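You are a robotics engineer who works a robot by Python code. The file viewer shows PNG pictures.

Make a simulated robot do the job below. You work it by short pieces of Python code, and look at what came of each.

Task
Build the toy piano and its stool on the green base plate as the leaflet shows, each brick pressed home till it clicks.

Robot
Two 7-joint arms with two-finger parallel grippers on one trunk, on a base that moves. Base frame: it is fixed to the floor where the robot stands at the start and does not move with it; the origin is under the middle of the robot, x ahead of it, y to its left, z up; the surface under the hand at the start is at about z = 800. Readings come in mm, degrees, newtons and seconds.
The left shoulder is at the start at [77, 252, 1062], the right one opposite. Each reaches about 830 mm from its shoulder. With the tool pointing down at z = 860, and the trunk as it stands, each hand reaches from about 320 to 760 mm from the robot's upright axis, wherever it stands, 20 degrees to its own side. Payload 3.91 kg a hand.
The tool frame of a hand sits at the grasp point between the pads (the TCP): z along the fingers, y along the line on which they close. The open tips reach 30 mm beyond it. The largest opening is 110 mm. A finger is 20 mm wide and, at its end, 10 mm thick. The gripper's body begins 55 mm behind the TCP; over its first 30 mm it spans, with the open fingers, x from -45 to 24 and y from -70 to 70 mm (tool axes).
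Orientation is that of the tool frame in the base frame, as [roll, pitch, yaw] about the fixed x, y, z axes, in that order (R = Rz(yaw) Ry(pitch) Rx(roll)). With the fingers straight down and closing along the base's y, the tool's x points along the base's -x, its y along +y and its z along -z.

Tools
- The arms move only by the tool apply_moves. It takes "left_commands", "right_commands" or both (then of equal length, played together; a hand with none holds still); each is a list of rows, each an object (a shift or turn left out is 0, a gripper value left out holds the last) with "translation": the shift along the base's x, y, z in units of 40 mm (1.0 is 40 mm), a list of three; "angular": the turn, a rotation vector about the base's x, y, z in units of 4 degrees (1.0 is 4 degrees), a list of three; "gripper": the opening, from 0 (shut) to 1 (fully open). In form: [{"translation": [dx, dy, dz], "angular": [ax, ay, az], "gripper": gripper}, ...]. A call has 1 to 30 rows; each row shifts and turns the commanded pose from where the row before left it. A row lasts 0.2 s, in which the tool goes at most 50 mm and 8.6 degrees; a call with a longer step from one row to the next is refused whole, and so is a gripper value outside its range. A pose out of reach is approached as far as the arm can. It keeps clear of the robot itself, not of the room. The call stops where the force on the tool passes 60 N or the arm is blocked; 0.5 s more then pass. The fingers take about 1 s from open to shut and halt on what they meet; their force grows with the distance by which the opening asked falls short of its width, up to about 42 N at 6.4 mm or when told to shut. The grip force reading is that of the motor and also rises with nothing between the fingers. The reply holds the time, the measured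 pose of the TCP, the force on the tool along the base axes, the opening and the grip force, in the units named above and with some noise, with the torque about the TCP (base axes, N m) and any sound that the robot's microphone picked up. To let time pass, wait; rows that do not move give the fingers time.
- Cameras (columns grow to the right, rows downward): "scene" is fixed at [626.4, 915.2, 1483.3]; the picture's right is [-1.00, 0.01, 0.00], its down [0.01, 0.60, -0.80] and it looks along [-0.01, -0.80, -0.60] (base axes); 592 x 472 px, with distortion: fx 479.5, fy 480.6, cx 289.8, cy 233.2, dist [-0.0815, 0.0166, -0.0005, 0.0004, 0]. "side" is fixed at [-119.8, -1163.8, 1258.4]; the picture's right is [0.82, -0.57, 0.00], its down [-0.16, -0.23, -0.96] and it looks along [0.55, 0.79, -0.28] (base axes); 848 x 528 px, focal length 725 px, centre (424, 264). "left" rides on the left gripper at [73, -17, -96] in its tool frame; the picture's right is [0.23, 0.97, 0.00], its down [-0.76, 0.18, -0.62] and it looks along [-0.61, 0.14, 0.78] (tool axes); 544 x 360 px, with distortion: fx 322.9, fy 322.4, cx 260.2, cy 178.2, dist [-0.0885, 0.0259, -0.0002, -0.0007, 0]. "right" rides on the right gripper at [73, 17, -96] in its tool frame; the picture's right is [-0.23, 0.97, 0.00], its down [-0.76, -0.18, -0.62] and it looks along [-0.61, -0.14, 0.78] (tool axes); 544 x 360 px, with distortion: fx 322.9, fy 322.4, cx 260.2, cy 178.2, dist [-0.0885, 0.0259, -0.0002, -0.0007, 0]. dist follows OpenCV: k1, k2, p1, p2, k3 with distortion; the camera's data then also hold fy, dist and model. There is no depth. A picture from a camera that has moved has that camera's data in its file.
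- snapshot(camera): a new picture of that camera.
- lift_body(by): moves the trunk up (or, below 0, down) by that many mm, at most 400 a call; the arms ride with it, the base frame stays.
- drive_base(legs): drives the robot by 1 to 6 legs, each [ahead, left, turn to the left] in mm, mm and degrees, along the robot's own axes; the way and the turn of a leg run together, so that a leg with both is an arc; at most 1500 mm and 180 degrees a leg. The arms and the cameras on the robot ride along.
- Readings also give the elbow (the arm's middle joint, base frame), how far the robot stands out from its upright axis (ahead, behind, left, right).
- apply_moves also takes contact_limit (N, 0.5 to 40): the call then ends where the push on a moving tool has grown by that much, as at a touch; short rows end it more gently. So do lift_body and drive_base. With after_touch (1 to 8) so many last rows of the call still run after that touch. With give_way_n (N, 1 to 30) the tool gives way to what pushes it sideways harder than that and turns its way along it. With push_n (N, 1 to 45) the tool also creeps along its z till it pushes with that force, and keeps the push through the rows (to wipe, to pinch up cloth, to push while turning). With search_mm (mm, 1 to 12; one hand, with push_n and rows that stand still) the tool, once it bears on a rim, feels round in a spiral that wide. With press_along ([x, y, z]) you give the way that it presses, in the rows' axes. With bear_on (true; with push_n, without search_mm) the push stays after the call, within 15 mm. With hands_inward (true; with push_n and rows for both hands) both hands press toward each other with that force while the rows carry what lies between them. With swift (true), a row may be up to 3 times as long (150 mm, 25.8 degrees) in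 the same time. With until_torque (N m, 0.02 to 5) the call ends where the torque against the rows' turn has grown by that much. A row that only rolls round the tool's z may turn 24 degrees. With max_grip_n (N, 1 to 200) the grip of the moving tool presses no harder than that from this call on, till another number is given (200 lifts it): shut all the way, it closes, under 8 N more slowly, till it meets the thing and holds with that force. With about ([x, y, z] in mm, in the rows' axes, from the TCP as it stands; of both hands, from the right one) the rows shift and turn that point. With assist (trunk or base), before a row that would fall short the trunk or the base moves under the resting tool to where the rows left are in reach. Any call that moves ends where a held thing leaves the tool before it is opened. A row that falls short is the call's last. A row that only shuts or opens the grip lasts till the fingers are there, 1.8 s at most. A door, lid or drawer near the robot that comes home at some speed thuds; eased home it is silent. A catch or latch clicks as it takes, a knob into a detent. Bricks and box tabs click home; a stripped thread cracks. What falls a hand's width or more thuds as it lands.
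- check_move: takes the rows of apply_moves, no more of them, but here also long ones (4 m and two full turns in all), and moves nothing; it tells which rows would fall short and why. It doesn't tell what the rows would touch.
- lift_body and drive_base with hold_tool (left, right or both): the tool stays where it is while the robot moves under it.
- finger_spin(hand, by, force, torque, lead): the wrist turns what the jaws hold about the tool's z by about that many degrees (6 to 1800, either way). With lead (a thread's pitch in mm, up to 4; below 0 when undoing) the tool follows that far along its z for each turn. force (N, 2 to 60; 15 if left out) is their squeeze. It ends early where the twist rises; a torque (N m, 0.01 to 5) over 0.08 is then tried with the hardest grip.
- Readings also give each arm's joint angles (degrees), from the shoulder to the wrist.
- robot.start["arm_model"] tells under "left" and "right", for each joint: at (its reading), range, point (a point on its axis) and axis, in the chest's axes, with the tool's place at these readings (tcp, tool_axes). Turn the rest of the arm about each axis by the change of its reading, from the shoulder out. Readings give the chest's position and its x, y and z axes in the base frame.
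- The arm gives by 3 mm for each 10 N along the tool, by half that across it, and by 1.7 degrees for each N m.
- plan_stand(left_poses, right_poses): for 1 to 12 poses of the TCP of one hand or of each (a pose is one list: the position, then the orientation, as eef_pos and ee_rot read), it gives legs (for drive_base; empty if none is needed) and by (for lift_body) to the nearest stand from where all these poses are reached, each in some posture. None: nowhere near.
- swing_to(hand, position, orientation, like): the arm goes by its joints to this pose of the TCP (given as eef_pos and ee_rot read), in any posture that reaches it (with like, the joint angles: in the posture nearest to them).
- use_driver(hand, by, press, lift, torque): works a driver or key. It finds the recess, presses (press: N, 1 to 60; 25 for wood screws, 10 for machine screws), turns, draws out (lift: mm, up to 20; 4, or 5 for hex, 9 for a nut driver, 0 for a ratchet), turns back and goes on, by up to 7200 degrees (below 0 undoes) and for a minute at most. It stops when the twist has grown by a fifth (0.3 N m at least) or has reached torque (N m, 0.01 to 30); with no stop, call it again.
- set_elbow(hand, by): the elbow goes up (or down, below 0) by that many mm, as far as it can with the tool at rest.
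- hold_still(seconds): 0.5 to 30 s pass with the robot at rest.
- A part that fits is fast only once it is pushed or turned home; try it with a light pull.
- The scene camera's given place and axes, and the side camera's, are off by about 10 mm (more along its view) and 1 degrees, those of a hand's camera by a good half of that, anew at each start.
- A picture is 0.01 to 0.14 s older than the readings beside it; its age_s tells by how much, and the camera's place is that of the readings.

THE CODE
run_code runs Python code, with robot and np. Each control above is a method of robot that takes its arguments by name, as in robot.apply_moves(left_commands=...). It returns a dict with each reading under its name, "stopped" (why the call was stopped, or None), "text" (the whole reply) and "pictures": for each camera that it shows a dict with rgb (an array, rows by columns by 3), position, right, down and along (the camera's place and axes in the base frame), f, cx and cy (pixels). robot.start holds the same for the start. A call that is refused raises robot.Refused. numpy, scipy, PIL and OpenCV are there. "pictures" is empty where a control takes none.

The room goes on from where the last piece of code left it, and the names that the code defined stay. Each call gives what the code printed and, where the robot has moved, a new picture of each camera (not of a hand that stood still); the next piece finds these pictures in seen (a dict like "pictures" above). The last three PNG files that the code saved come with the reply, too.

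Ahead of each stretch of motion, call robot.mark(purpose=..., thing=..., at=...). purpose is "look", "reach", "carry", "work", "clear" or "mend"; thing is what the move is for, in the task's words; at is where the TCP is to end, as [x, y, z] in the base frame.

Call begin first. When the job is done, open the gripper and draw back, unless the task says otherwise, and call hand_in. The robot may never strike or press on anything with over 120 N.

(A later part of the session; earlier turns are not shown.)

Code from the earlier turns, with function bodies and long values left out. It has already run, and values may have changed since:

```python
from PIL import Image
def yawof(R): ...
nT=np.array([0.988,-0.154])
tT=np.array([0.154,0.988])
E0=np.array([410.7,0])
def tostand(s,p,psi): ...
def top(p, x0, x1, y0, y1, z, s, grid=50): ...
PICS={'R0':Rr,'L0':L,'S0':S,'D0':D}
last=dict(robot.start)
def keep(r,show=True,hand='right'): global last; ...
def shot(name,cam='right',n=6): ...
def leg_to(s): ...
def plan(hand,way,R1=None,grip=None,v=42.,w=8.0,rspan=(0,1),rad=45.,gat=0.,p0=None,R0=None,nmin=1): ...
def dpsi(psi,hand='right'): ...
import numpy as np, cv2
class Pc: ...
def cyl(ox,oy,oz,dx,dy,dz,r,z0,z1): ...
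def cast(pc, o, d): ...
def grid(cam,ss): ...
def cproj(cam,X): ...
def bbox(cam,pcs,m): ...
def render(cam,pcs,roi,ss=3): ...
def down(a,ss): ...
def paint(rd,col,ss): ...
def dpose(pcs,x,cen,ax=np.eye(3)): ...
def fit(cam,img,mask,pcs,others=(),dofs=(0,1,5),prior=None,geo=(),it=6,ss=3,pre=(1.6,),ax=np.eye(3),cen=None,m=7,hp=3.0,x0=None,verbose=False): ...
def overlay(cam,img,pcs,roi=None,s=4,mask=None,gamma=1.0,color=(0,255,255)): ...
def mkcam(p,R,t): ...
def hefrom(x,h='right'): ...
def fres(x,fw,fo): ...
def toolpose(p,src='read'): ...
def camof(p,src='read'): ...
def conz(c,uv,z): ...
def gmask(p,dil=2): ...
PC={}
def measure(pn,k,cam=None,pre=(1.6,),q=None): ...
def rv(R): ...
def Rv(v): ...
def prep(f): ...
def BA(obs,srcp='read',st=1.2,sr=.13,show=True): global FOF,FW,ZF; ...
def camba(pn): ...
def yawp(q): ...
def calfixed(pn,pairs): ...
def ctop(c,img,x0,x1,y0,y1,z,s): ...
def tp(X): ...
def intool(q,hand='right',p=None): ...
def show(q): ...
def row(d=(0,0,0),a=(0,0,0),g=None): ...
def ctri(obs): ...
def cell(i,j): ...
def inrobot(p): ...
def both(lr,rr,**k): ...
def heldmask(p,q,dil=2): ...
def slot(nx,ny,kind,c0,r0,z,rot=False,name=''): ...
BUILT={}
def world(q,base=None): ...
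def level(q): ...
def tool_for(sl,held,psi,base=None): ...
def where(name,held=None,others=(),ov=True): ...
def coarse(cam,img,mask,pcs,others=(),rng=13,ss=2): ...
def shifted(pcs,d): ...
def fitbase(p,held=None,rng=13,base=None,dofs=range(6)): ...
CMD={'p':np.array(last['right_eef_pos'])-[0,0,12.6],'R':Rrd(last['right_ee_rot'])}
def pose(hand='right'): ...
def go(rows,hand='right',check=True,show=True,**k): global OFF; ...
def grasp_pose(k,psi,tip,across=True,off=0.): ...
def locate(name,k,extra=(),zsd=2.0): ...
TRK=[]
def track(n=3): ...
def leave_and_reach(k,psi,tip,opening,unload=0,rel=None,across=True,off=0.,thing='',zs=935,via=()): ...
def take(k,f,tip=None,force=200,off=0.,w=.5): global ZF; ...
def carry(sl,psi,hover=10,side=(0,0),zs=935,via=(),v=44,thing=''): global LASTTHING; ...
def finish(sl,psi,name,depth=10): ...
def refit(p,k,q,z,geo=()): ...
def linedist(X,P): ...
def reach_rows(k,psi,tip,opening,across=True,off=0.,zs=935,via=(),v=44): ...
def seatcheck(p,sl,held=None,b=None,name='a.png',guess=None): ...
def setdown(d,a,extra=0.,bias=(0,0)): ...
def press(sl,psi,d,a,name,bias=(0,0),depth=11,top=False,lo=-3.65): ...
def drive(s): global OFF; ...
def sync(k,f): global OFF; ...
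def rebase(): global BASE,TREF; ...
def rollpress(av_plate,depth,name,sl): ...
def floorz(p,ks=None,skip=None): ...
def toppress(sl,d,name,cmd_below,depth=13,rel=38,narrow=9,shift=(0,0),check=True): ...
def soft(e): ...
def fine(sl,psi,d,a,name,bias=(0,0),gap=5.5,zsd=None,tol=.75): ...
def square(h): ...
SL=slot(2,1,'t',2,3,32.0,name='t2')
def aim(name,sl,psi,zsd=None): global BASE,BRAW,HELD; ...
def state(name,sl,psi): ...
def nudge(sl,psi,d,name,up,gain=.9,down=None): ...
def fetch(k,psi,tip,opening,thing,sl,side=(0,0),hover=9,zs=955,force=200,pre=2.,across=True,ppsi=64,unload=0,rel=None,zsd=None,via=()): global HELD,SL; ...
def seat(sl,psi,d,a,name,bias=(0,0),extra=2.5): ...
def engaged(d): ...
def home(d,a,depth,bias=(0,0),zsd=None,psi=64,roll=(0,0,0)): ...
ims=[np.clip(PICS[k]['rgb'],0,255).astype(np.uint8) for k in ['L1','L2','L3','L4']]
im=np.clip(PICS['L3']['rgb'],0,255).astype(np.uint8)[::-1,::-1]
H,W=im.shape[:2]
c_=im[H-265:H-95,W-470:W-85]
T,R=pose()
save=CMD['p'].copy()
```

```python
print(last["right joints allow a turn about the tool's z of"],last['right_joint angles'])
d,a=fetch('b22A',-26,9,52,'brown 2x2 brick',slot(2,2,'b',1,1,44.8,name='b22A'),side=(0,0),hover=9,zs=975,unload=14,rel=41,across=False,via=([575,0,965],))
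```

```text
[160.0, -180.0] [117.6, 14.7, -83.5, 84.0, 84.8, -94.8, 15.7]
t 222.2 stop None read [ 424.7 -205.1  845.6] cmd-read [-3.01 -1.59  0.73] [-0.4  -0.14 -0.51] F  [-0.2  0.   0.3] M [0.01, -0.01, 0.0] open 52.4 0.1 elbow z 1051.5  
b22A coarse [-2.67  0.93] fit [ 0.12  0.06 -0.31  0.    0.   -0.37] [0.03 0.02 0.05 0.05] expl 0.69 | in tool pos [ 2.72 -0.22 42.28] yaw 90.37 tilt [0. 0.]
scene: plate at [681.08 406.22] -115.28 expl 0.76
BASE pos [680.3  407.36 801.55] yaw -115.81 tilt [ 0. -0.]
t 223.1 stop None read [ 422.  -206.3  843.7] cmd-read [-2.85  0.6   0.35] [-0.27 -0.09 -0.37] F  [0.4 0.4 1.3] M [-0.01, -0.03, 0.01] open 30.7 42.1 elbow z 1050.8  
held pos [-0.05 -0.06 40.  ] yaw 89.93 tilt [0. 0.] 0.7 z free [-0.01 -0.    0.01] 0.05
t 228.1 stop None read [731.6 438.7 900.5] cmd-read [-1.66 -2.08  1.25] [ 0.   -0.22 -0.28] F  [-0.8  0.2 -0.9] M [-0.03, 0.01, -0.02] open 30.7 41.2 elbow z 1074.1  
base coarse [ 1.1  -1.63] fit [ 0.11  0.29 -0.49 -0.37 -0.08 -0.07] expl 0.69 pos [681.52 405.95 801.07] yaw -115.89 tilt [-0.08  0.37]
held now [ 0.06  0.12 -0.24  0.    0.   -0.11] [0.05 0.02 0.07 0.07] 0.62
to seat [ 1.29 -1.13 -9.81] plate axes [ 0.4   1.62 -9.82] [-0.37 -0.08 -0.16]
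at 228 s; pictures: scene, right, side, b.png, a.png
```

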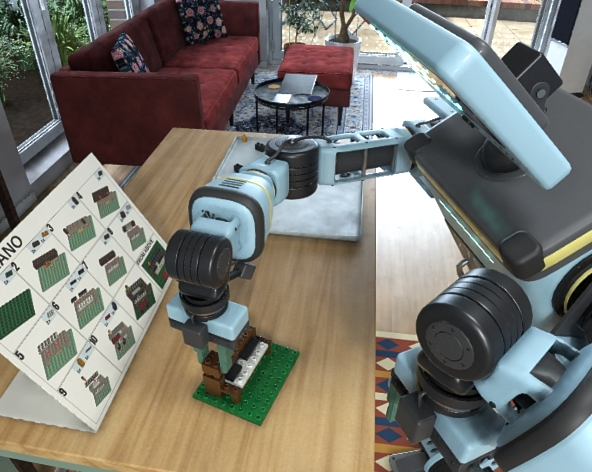

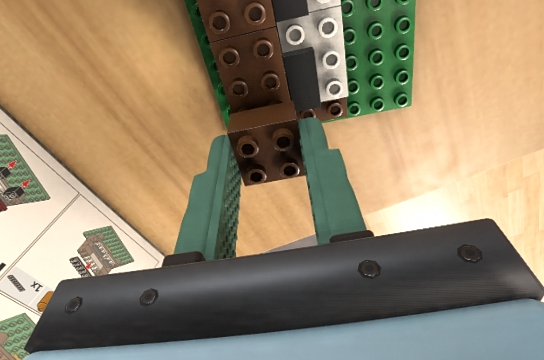

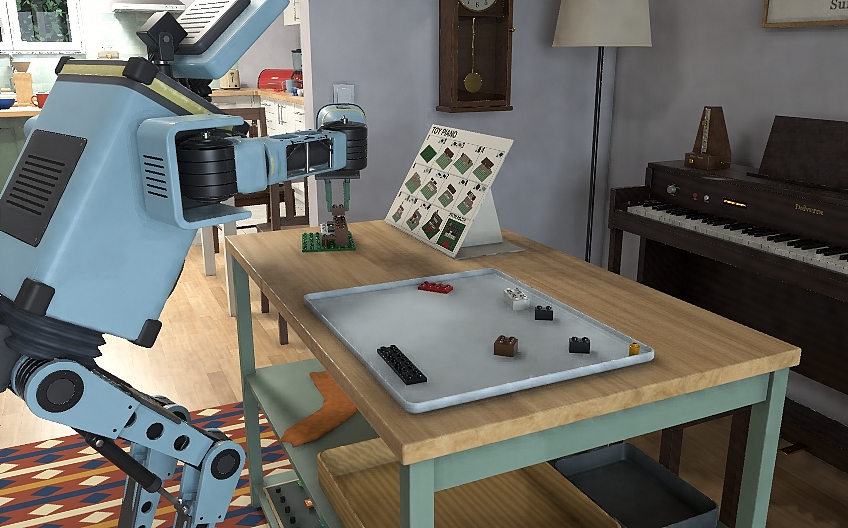

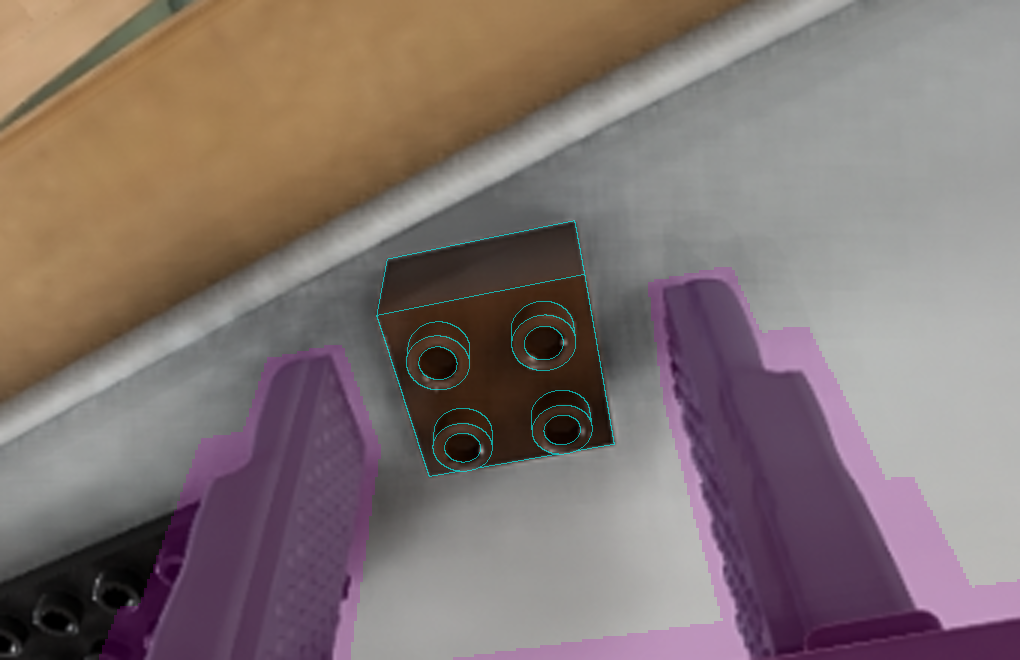

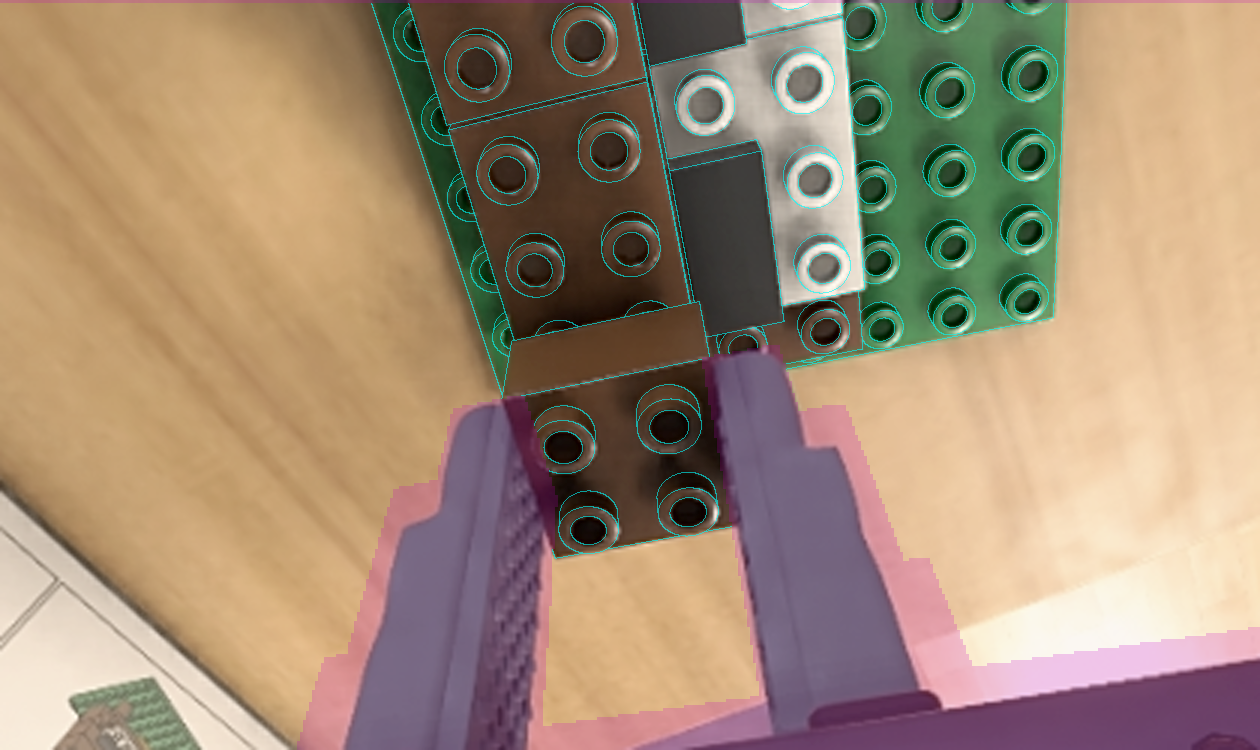

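```python
r,d=home(d,a,11)
```

```text
t 228.9 stop None read [734.2 436.3 897. ] cmd-read [-3.23 -0.59  0.85] [ 0.   -0.22 -0.41] F  [-0.2  0.2 -0.1] M [0.01, 0.01, -0.02] open 30.7 42.5 elbow z 1070.1  
base coarse [-0.61  1.24] fit [ 0.09 -0.13 -0.24 -0.34 -0.07 -0.07] expl 0.68 pos [681.   407.07 800.82] yaw -115.96 tilt [-0.07  0.34]
held now [-0.    0.02 -0.03  0.    0.    0.01] [0.05 0.02 0.07 0.07] 0.61
to seat [-0.19  0.79 -6.17] plate axes [-0.66 -0.54 -6.16] [-0.34 -0.07 -0.1 ]
t 229.6 stop None read [733.3 436.9 895.8] cmd-read [-2.45 -0.71  1.78] [ 0.   -0.22 -0.49] F  [-0.6 -0.5 -0.4] M [-0.01, -0.03, -0.01] open 30.7 41.8 elbow z 1071.6  
base coarse [0. 0.] fit [-0.02 -0.14  0.38 -0.27 -0.14 -0.07] expl 0.69 pos [680.99 406.94 801.2 ] yaw -116.03 tilt [-0.14  0.27]
held now [ 0.01  0.01 -0.03  0.    0.    0.01] [0.05 0.02 0.07 0.07] 0.61
to seat [-0.1   0.07 -5.44] plate axes [-0.04 -0.14 -5.44] [-0.27 -0.14 -0.08]
t 230.9 stop None read [733.3 437.  892.3] cmd-read [-2.5  -0.77 -0.16] [ 0.   -0.22 -0.54] F  [-0.4 -0.1  4.1] M [0.04, -0.03, 0.02] open 30.7 42.2 elbow z 1066.9  
base coarse [0. 0.] fit [-0.05 -0.17 -0.56 -0.39 -0.1  -0.18] expl 0.69 pos [680.93 406.76 800.64] yaw -116.21 tilt [-0.1   0.39]
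to seat [ 0.03 -0.21 -2.6 ] plate axes [ 0.16  0.11 -2.6 ] [-0.39 -0.1  -0.21] | slip [-0.14 -0.04  0.18  0.71  0.09  0.35] 0.63
t 232.2 stop None read [733.1 436.9 889.7] cmd-read [-2.3  -0.67 -8.56] [-0.04 -0.09 -0.54] F [1.01, -1.11, 19.85] [ 0.2 -0.3 19.8] M [-0.13, 0.11, -0.02] open 30.7 42.0 elbow z 1065.5 HEARD click
base coarse [-0.32 -0.49] fit [ 0.3  -0.07  0.13 -0.35  0.18  0.37] expl 0.69 pos [680.92 406.38 801.34] yaw -115.66 tilt [0.17 0.35]
piece-slot (plate axes) [-1.33  0.26 -2.34  1.15  1.18 -0.42] sd [0.06 0.02 0.08 0.14 0.09 0.1 ] expl 0.6 corner heights [-2.32 -1.69 -2.96 -2.34]
 height only [-0.42  0.51  0.21] 0.61
scene: plate at [681.26 406.11] -115.4 expl 0.79
at 232 s; pictures: scene, right, side, a.png
```

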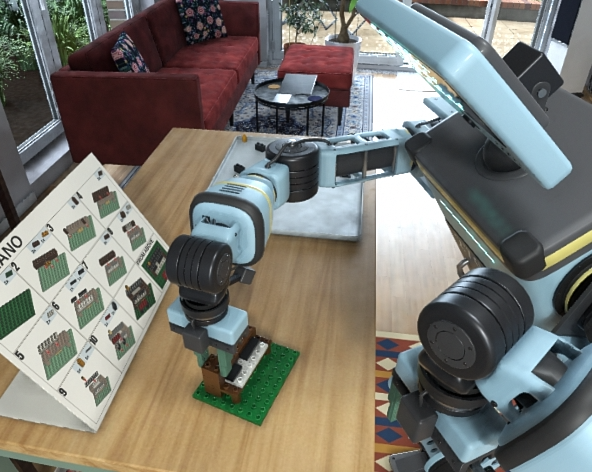

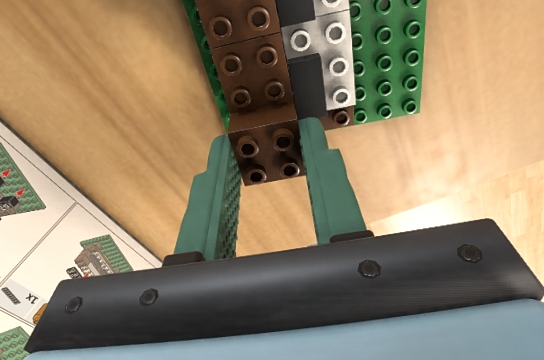

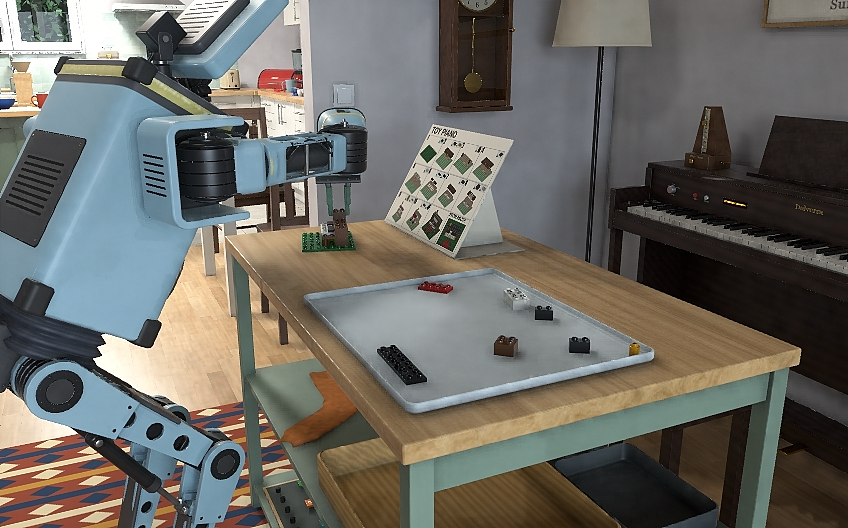

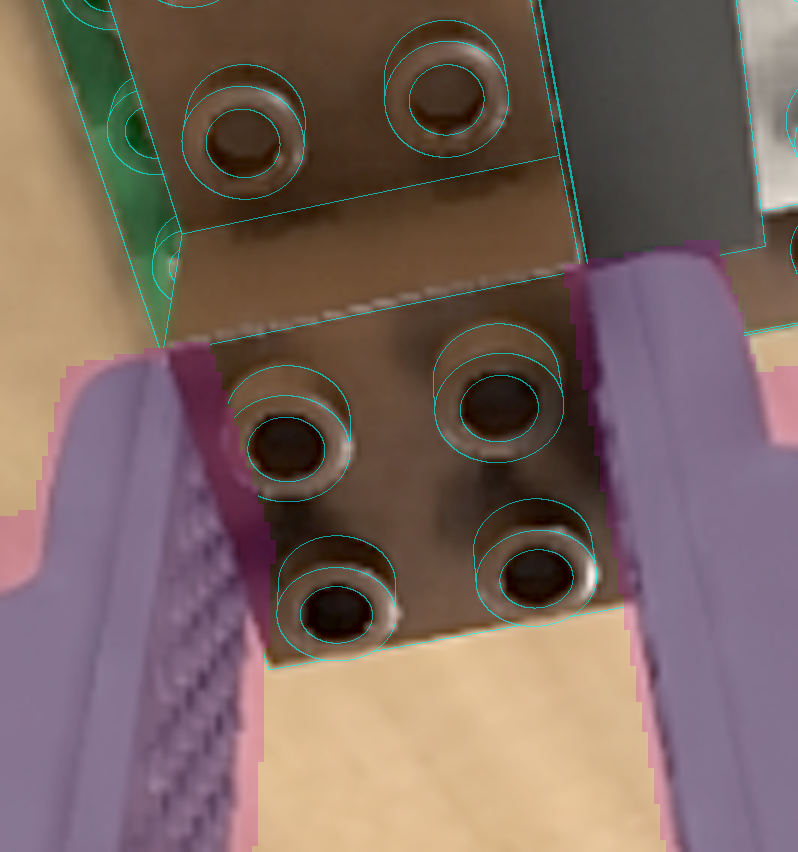

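```python
BUILT['b22A']=SL; TREF=(TRK[-1].t[:2].copy(),yawp(TRK[-1]))
print(list(PICS)[30:])
def ortho(p,x0,x1,y0,y1,z,s=3,c=None):
    c=c or camof(p)
    xs=np.arange(x1,x0,-1/s); ys=np.arange(y1,y0,-1/s)
    X=np.stack(list(np.meshgrid(xs,ys,indexing='ij'))+[np.full((len(xs),len(ys)),z)],-1)
    uv=cproj(c,X.reshape(-1,3)).reshape(len(xs),len(ys),2).astype(np.float32)
    im=cv2.remap(np.clip(p['rgb'],0,255).astype(np.uint8),uv[...,0],uv[...,1],cv2.INTER_CUBIC)
    im=np.ascontiguousarray(im)
    for x in range(int(np.ceil(x0/20))*20,int(x1),20):
        r=int((x1-x)*s); cv2.line(im,(0,r),(12,r),(255,0,0),1); cv2.putText(im,str(x),(14,r+4),0,.4,(255,0,0),1)
    for y in range(int(np.ceil(y0/20))*20,int(y1),20):
        r=int((y1-y)*s); cv2.line(im,(r,0),(r,12),(255,0,0),1); cv2.putText(im,str(y),(r-14,24),0,.4,(255,0,0),1)
    return im,(lambda P:(int((y1-P[1])*s),int((x1-P[0])*s)))
p=PICS['S0']; c=mkcam(p,p['Rfix'],p['tfix'])
im,px=ortho(p,320,860,-580,60,815.5,s=2,c=c)
for k,q in PC.items():
    cv2.polylines(im,[np.array([px(P) for P in q.corners(False)[[0,2,6,4]]]) ],True,(0,255,255),1)
Image.fromarray(im).save('c.png')
im,px=ortho(PICS['L_b22A'],360,500,-360,-140,815.5,s=5)
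Image.fromarray(im).save('b.png')
```

```text
['brB_s', 'brB_p', 'R20', 'H_rndA', 'R21', 'rndA_s', 'rndA_p', 'R22', 'H_rndB', 'R23', 'rndB_s', 'rndB_p', 'R24', 'H_p44A', 'R25', 'p44A_s', 'p44A_s2', 'R26', 'p44A_s3', 'p44A_p', 'p44A_p2', 'R27', 'R28', 'H_p44B', 'R29', 'p44B_s', 'p44B_s2', 'p44B_p', 'R30', 'H_w23B', 'R31', 'w23B_s', 'R32', 'w23B_f0', 'w23B_f1', 'w23B_f2', 'w23B_p', 'R33', 'H_w23A', 'R34', 'w23A_f0', 'w23A_f1', 'w23A_s', 'w23A_p', 'R35', 'H_t3', 'R36', 't3_f0', 't3_s', 't3_p', 'R37', 'H_t2', 'R38', 't2_f0', 't2_f0b', 't2_s', 't2_s2', 't2_p', 'L_brC', 'H_brC', 'A_brC', 'brC_f0', 'brC_f1', 'brC_s', 'brC_p', 'L_brD', 'H_brD', 'A_brD', 'brD_f0', 'brD_s', 'brD_p', 'L_b22A', 'H_b22A', 'A_b22A', 'b22A_f0', 'b22A_f1', 'b22A_s', 'b22A_p']
at 232 s; pictures: c.png, b.png
```

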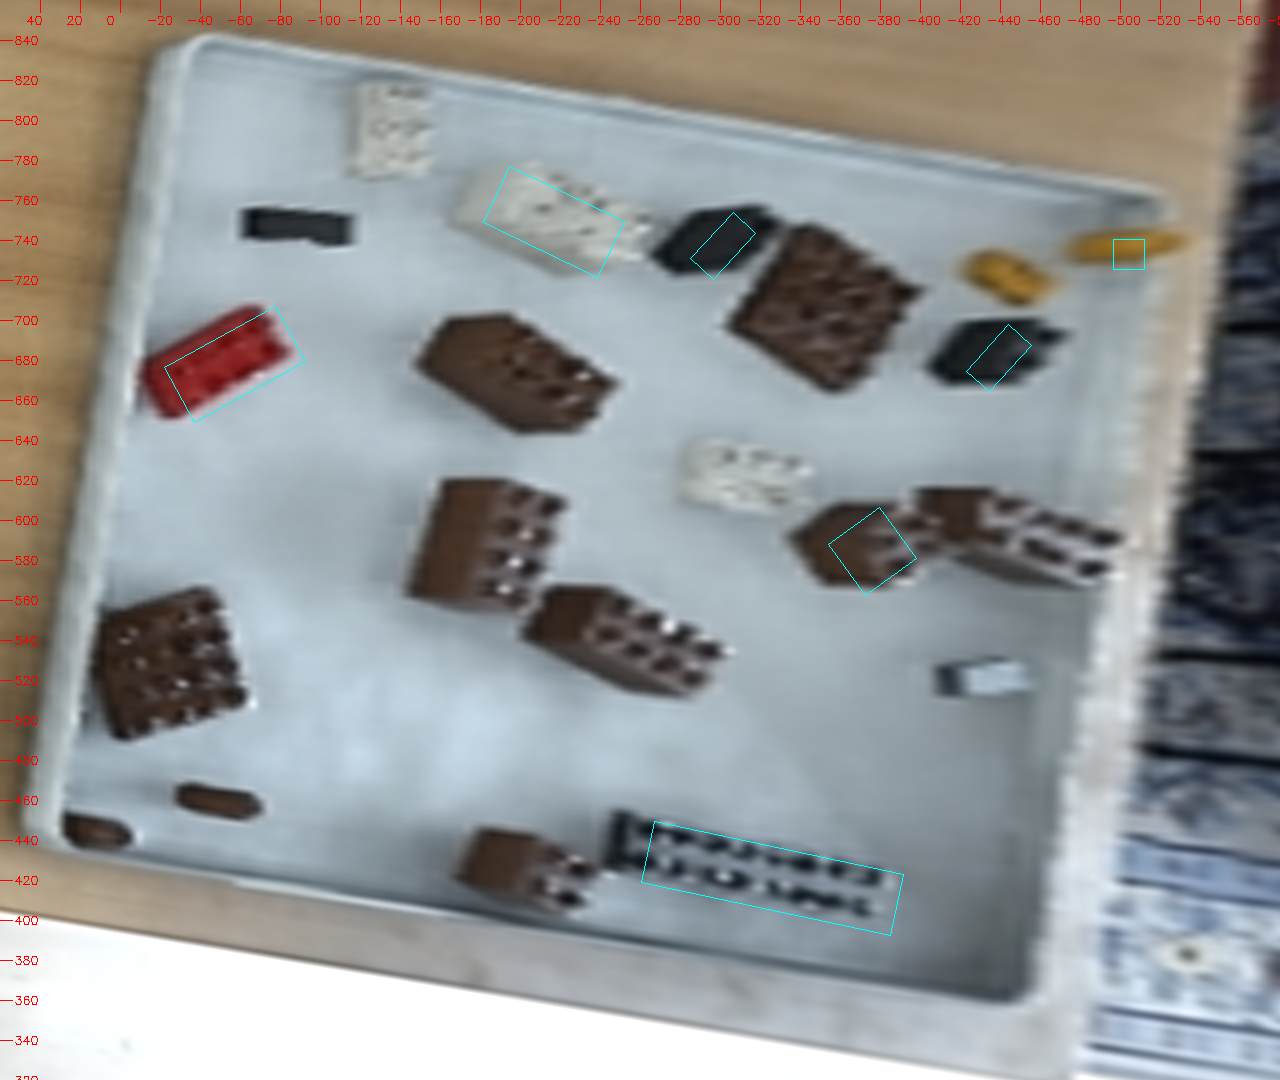

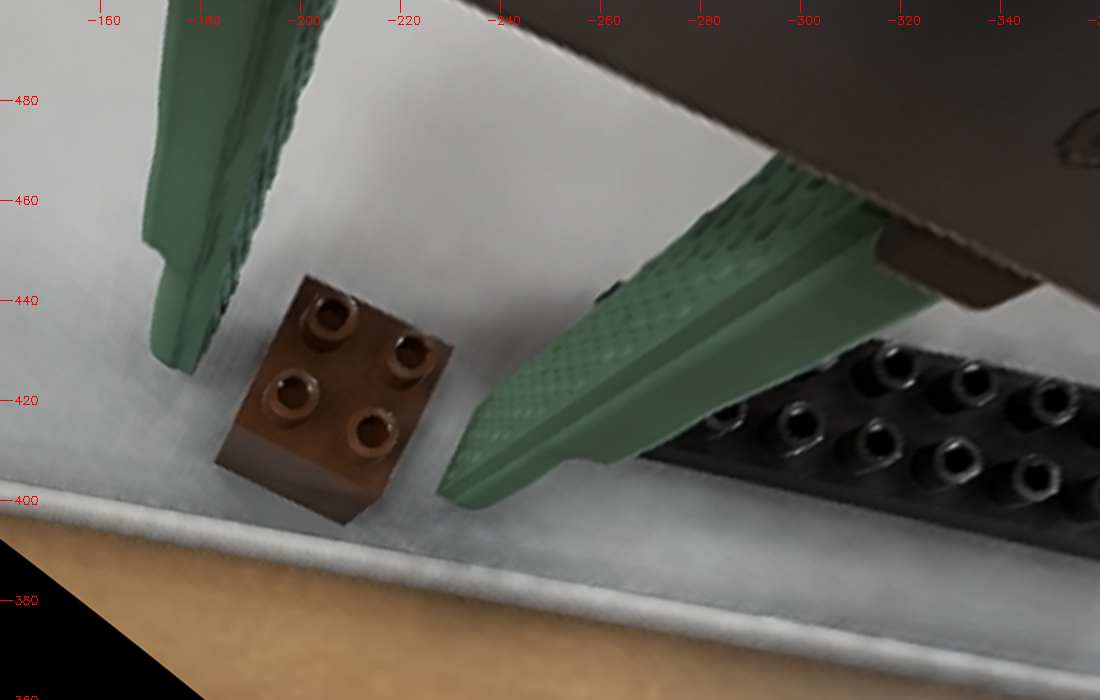

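```python
leave_and_reach('w24',64,11,52,thing='white 2x4 brick',zs=985,unload=10.5,rel=41)
p,c,m,f=locate('L_w24','w24'); track(); rebase()
refs=floorz(p,skip='w24')
Image.fromarray(overlay(c,p['rgb'],f['pcs'],[100,20,440,240],3,m)).save('b.png')
```

```text
t 237.4 stop None read [ 751.3 -216.8  843.7] cmd-read [-2.27  0.03  2.54] [ 0.27 -0.13 -0.25] F  [0.8 1.1 0.9] M [-0.01, -0.01, 0.0] open 52.0 0.0 elbow z 1052.2  
w24 coarse [-1.11  1.55] fit [-0.92 -1.09  2.03  0.    0.    0.07] [0.02 0.02 0.04 0.03] expl 0.68 | in tool pos [ 0.46  2.03 40.71] yaw 179.93 tilt [-0.  0.]
scene: plate at [681.2  406.16] -115.38 expl 0.77
BASE pos [680.91 407.05 801.2 ] yaw -116.01 tilt [ 0. -0.]
at 237 s; pictures: scene, right, side, b.png
```

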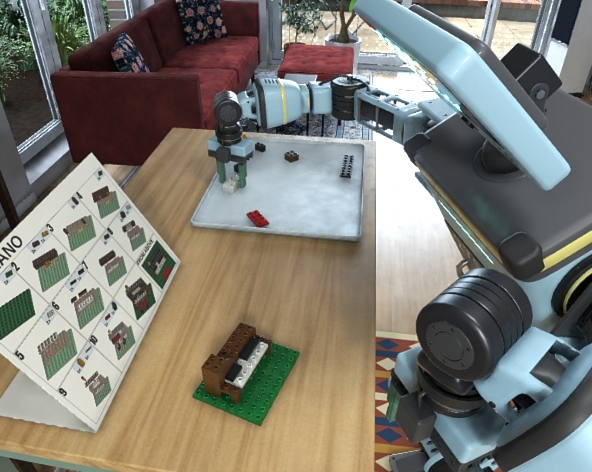

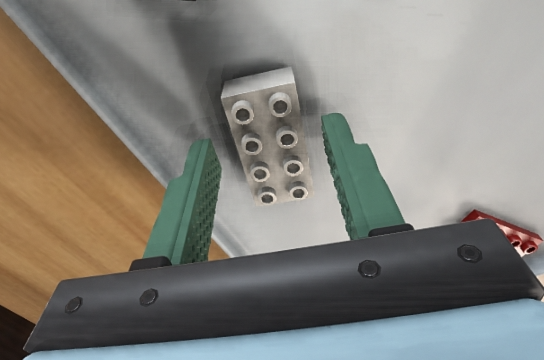

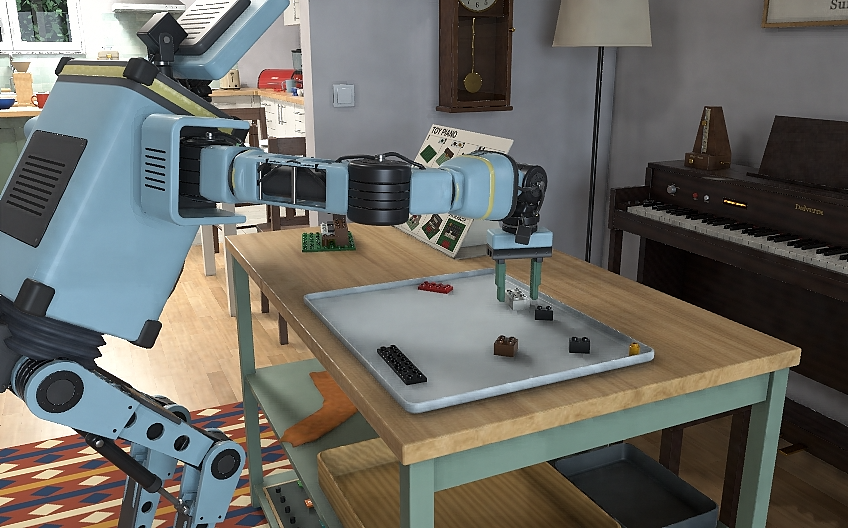

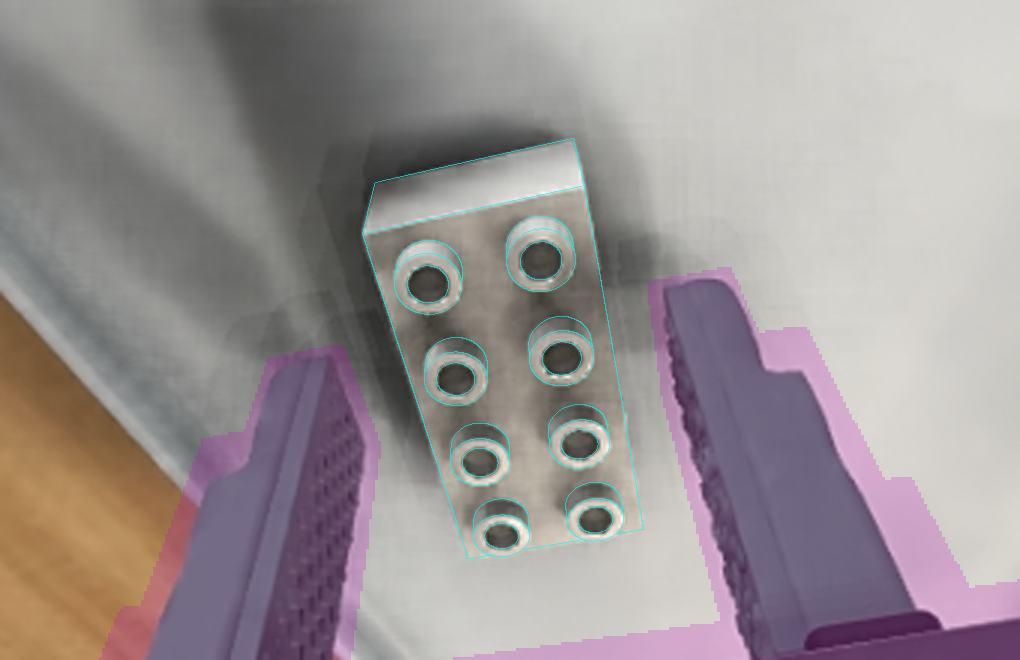

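```python
HELD=take('w24',f,tip=None,w=.15); SL=slot(4,2,'b',3,1,44.8,name='w24')
carry(SL,64,hover=9,side=(4,0),zs=985,thing='white 2x4 brick')
d,a=aim('A_w24',SL,64,zsd=0)
```

```text
t 238.2 stop None read [ 749.8 -216.1  842.7] cmd-read [-2.8  -0.21  3.54] [ 0.31 -0.04 -0.18] F  [ 0.2 -0.4  0. ] M [-0.02, -0.01, 0.01] open 30.3 42.1 elbow z 1053.1  
held pos [ 0.06  0.04 40.71] yaw 179.86 tilt [-0.  0.] 0.62 z free [ 0.14  0.03 -0.24] 0.05
t 242.4 stop None read [709.7 389.7 899.4] cmd-read [-1.72 -0.24  2.71] [ 0.18 -0.31 -0.45] F  [-0.8  0.2  0.2] M [0.0, 0.01, 0.03] open 30.3 42.0 elbow z 1065.6  
base coarse [1.55 1.26] fit [-0.1  -0.56  0.91 -0.08 -0.03 -0.04] expl 0.71 pos [682.36 407.73 802.11] yaw -116.05 tilt [-0.03  0.08]
held now [-0.05 -0.01  0.    0.    0.    0.17] [0.01 0.01 0.03] 0.71
to seat [ 3.14  4.3  -8.06] plate axes [-5.25  0.92 -8.05] [-0.08 -0.03  0.1 ]
at 242 s; pictures: scene, right, side, a.png
```

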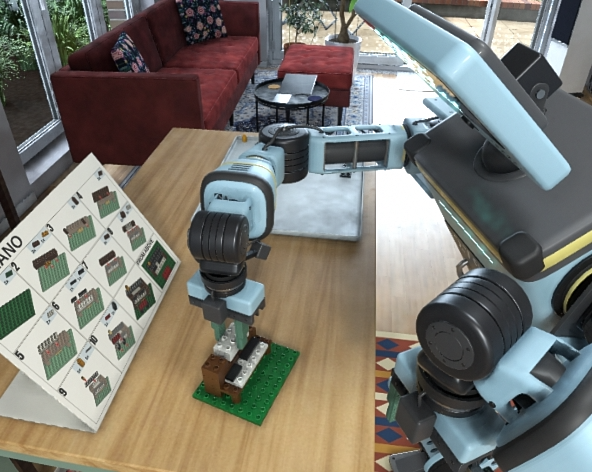

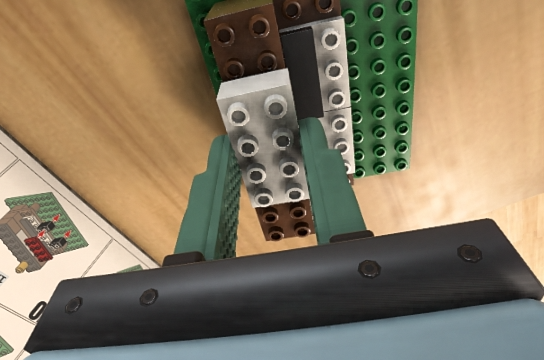

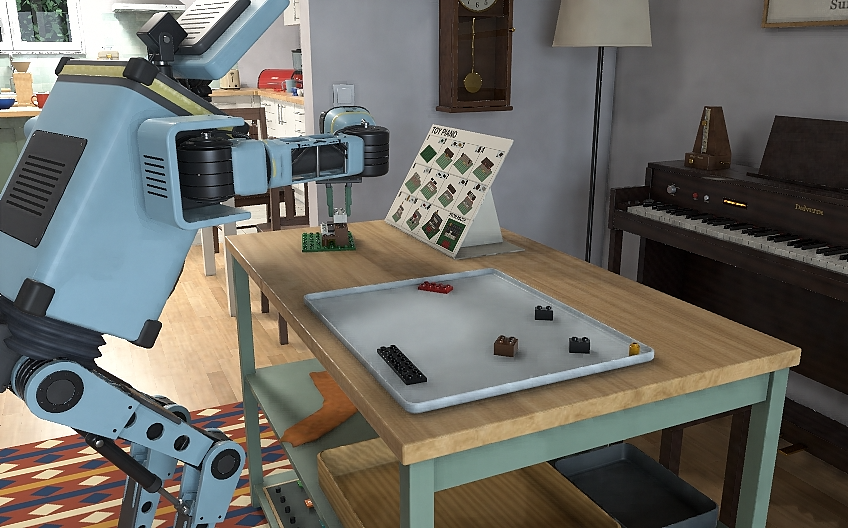

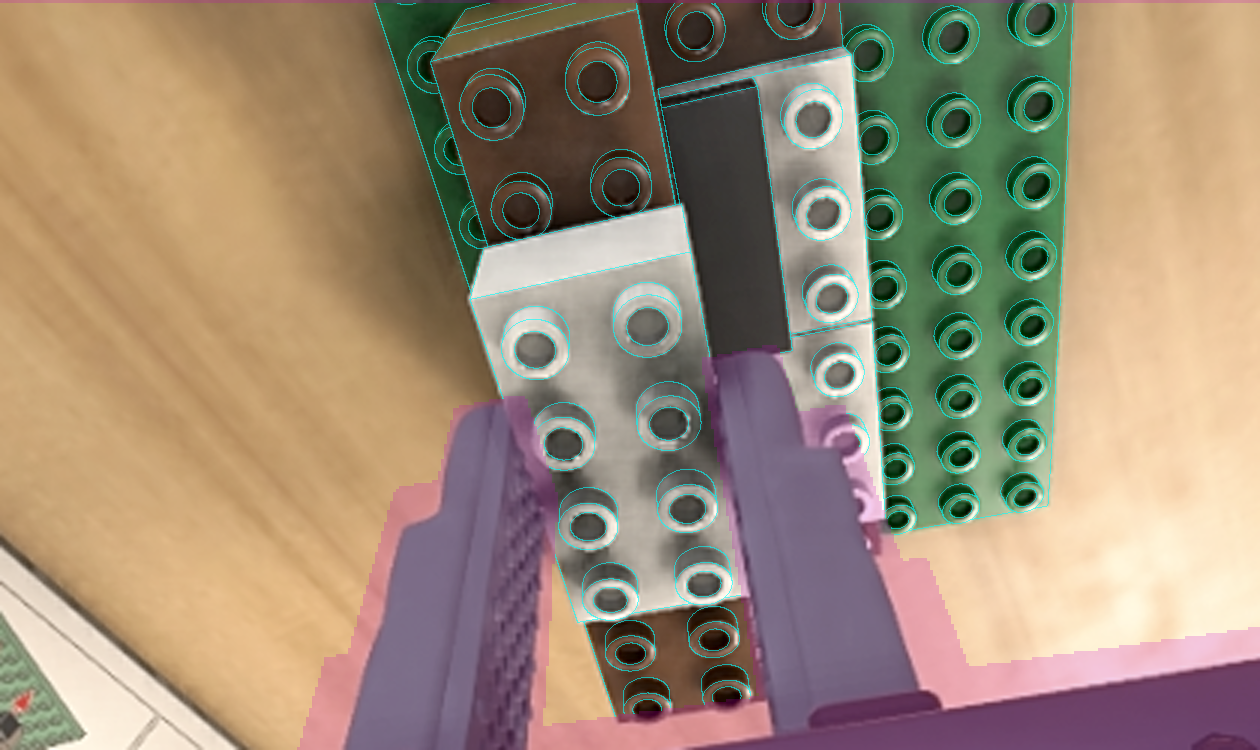

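```python
r,d=home(d,a,14.5,bias=(.15,0),zsd=0)
```

```text
t 243.2 stop None read [713.2 392.7 896.6] cmd-read [-2.36  0.64  3.35] [ 0.14 -0.4  -0.37] F  [-0.3  0.  -1.1] M [0.0, 0.02, 0.01] open 30.3 41.8 elbow z 1070.2  
base coarse [0. 0.] fit [ 0.07  0.17 -0.46 -0.1  -0.08  0.12] expl 0.72 pos [682.44 407.9  801.65] yaw -115.93 tilt [-0.08  0.1 ]
held now [-0.01 -0.03  0.    0.    0.   -0.06] [0.01 0.01 0.03] 0.72
to seat [ 0.31  0.66 -6.33] plate axes [-0.74 -0.02 -6.33] [-0.1  -0.08  0.09]
t 244.6 stop None read [713.8 393.7 894. ] cmd-read [-2.81 -0.04 -0.38] [ 0.18 -0.31 -0.41] F  [ 0.2 -0.8  5.7] M [-0.07, 0.0, -0.01] open 30.3 42.0 elbow z 1065.9  
base coarse [-0.48  0.38] fit [ 0.13 -0.8   0.71 -0.13  0.01  0.14] expl 0.72 pos [682.07 407.47 802.35] yaw -115.79 tilt [0.01 0.13]
to seat [-0.09  0.02 -3.06] plate axes [ 0.02 -0.09 -3.06] [-0.13  0.01  0.18] | slip [ 0.27  0.05 -0.5   0.19 -0.22 -0.01] 0.76
t 245.9 stop None read [713.8 393.8 890.2] cmd-read [ -2.81  -0.14 -11.08] [-0.   -0.   -0.21] F [-0.32, -2.82, 25.98] [-0.7 -2.7 25.5] M [-0.2, 0.05, 0.04] open 30.3 42.6 elbow z 1061.7 HEARD click
base coarse [-0.81 -0.16] fit [ 0.18 -0.43  0.35 -0.12  0.29  0.34] expl 0.71 pos [681.75 407.31 802.  ] yaw -115.59 tilt [0.29 0.12]
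piece-slot (plate axes) [ 0.06  0.02  0.02  0.78  0.18 -0.12] sd [0.02 0.01 0.04 0.08 0.04 0.04] expl 0.72 corner heights [-0.09  0.33 -0.29  0.13]
 height only [-0.05  0.64  0.21] 0.72
scene: plate at [681.57 406.12] -115.32 expl 0.79
at 246 s; pictures: scene, right, side, a.png
```

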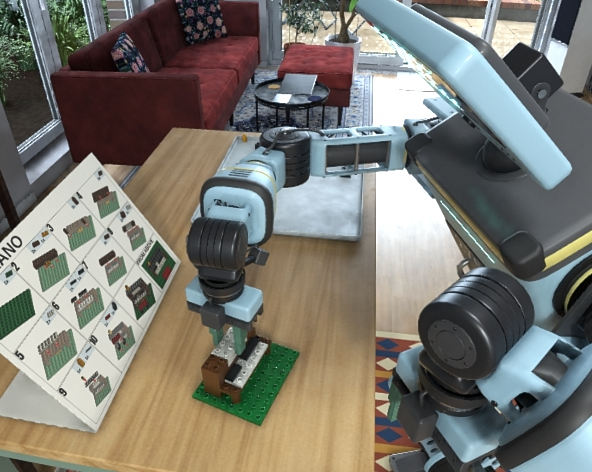

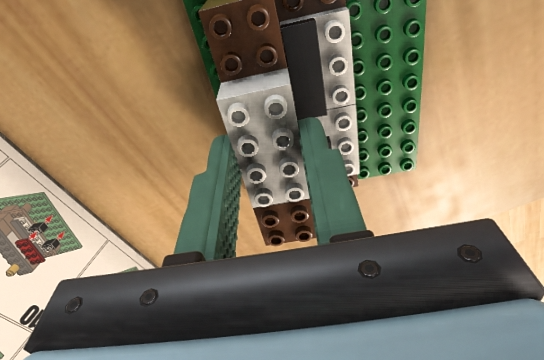

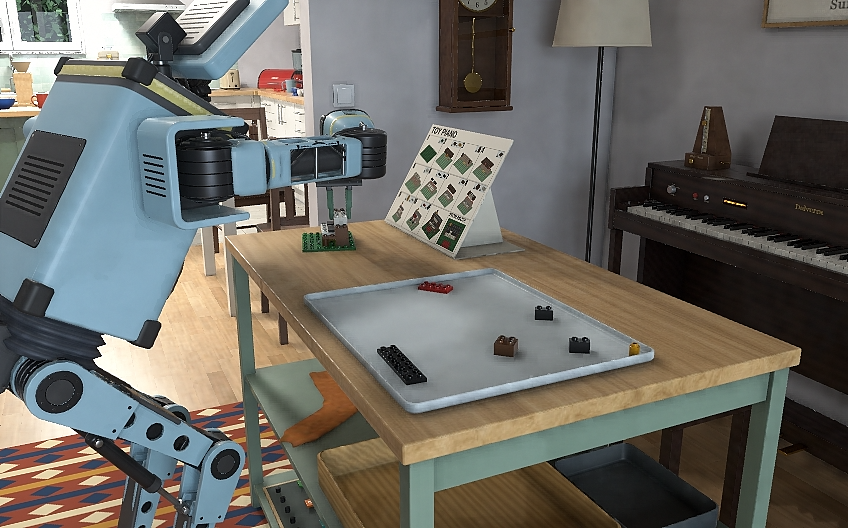

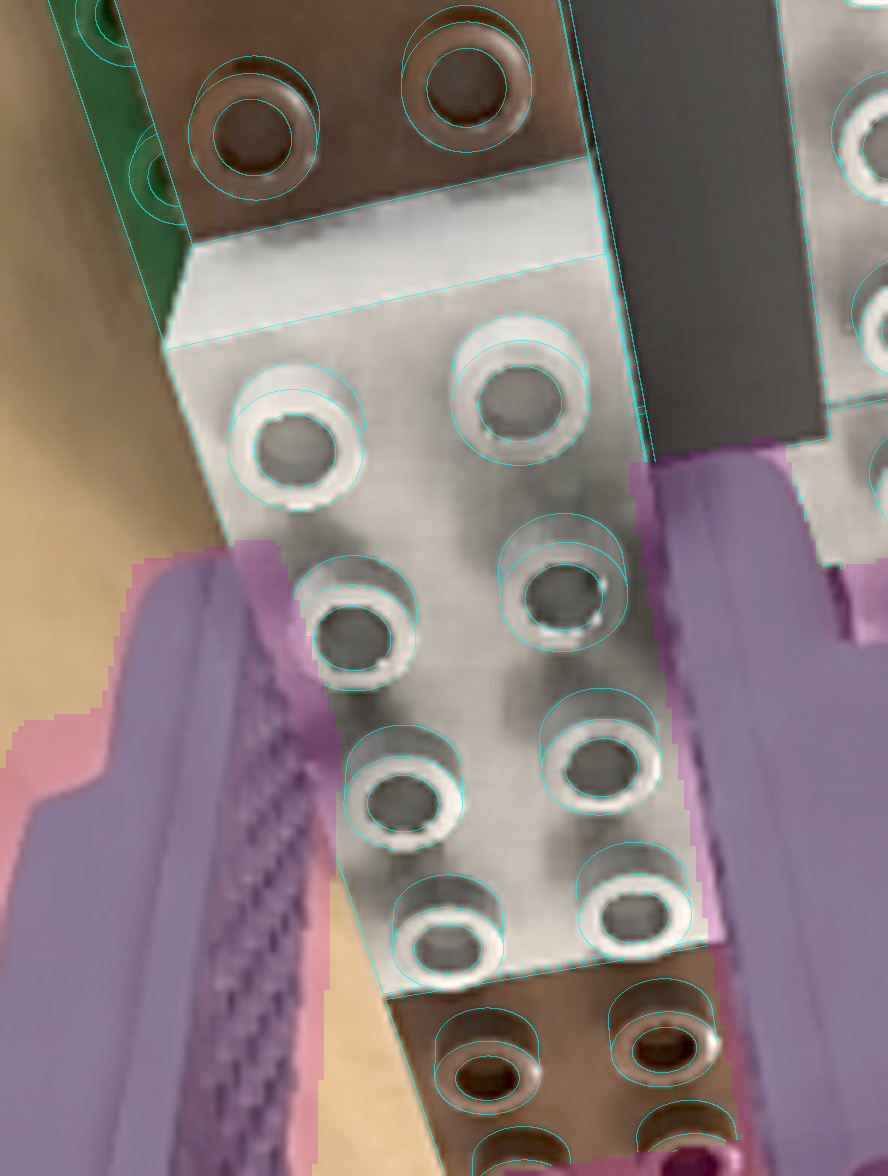

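```python
BUILT['w24']=SL; TREF=(TRK[-1].t[:2].copy(),yawp(TRK[-1]))
d,a=fetch('b22B',36,9,52,'brown 2x2 brick',slot(2,2,'b',7,1,44.8,name='b22B'),side=(4,0),hover=9,zs=980,unload=14,rel=41)
```

```text
t 251.6 stop None read [ 586.3 -377.3  843.2] cmd-read [-2.41  1.18  3.34] [ 0.04 -0.22 -0.32] F  [ 0.   0.9 -0.2] M [0.03, 0.0, 0.03] open 52.2 0.0 elbow z 1066.5  
b22B coarse [-0.36  0.85] fit [-1.18 -0.63  1.72  0.    0.   -0.66] [0.03 0.02 0.05 0.05] expl 0.72 | in tool pos [ 1.12  1.07 40.25] yaw -179.34 tilt [-0.  0.]
scene: plate at [681.5  406.32] -115.35 expl 0.81
BASE pos [682.35 408.12 801.65] yaw -115.95 tilt [ 0. -0.]
t 252.3 stop None read [ 586.1 -376.2  842.7] cmd-read [-3.74  0.3   3.59] [ 0.31 -0.27 -0.48] F  [-0.1 -0.4  0.1] M [0.01, 0.01, 0.02] open 30.3 42.4 elbow z 1064.9  
held pos [ 0.46  0.08 40.  ] yaw 179.99 tilt [-0.  0.] 0.72 z free [-0.37 -0.06  0.57] 0.06
t 257.1 stop None read [691.9 349.8 899. ] cmd-read [-3.26 -2.06  2.85] [ 0.23 -0.22 -0.36] F  [ 0.3 -0.9  0.8] M [0.0, 0.01, 0.01] open 30.3 41.8 elbow z 1066.1  
base coarse [ 0.15 -1.04] fit [-0.37 -0.67  1.07 -0.01 -0.23  0.01] expl 0.66 pos [682.17 406.4  802.71] yaw -115.94 tilt [-0.23  0.01]
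held now [-0.32 -0.01  0.27  0.    0.    0.01] [0.05 0.02 0.07 0.08] 0.63
to seat [ 1.25  1.65 -7.65] plate axes [-2.02  0.37 -7.66] [-0.01 -0.23  0.02]
at 257 s; pictures: scene, right, side, b.png, a.png
```

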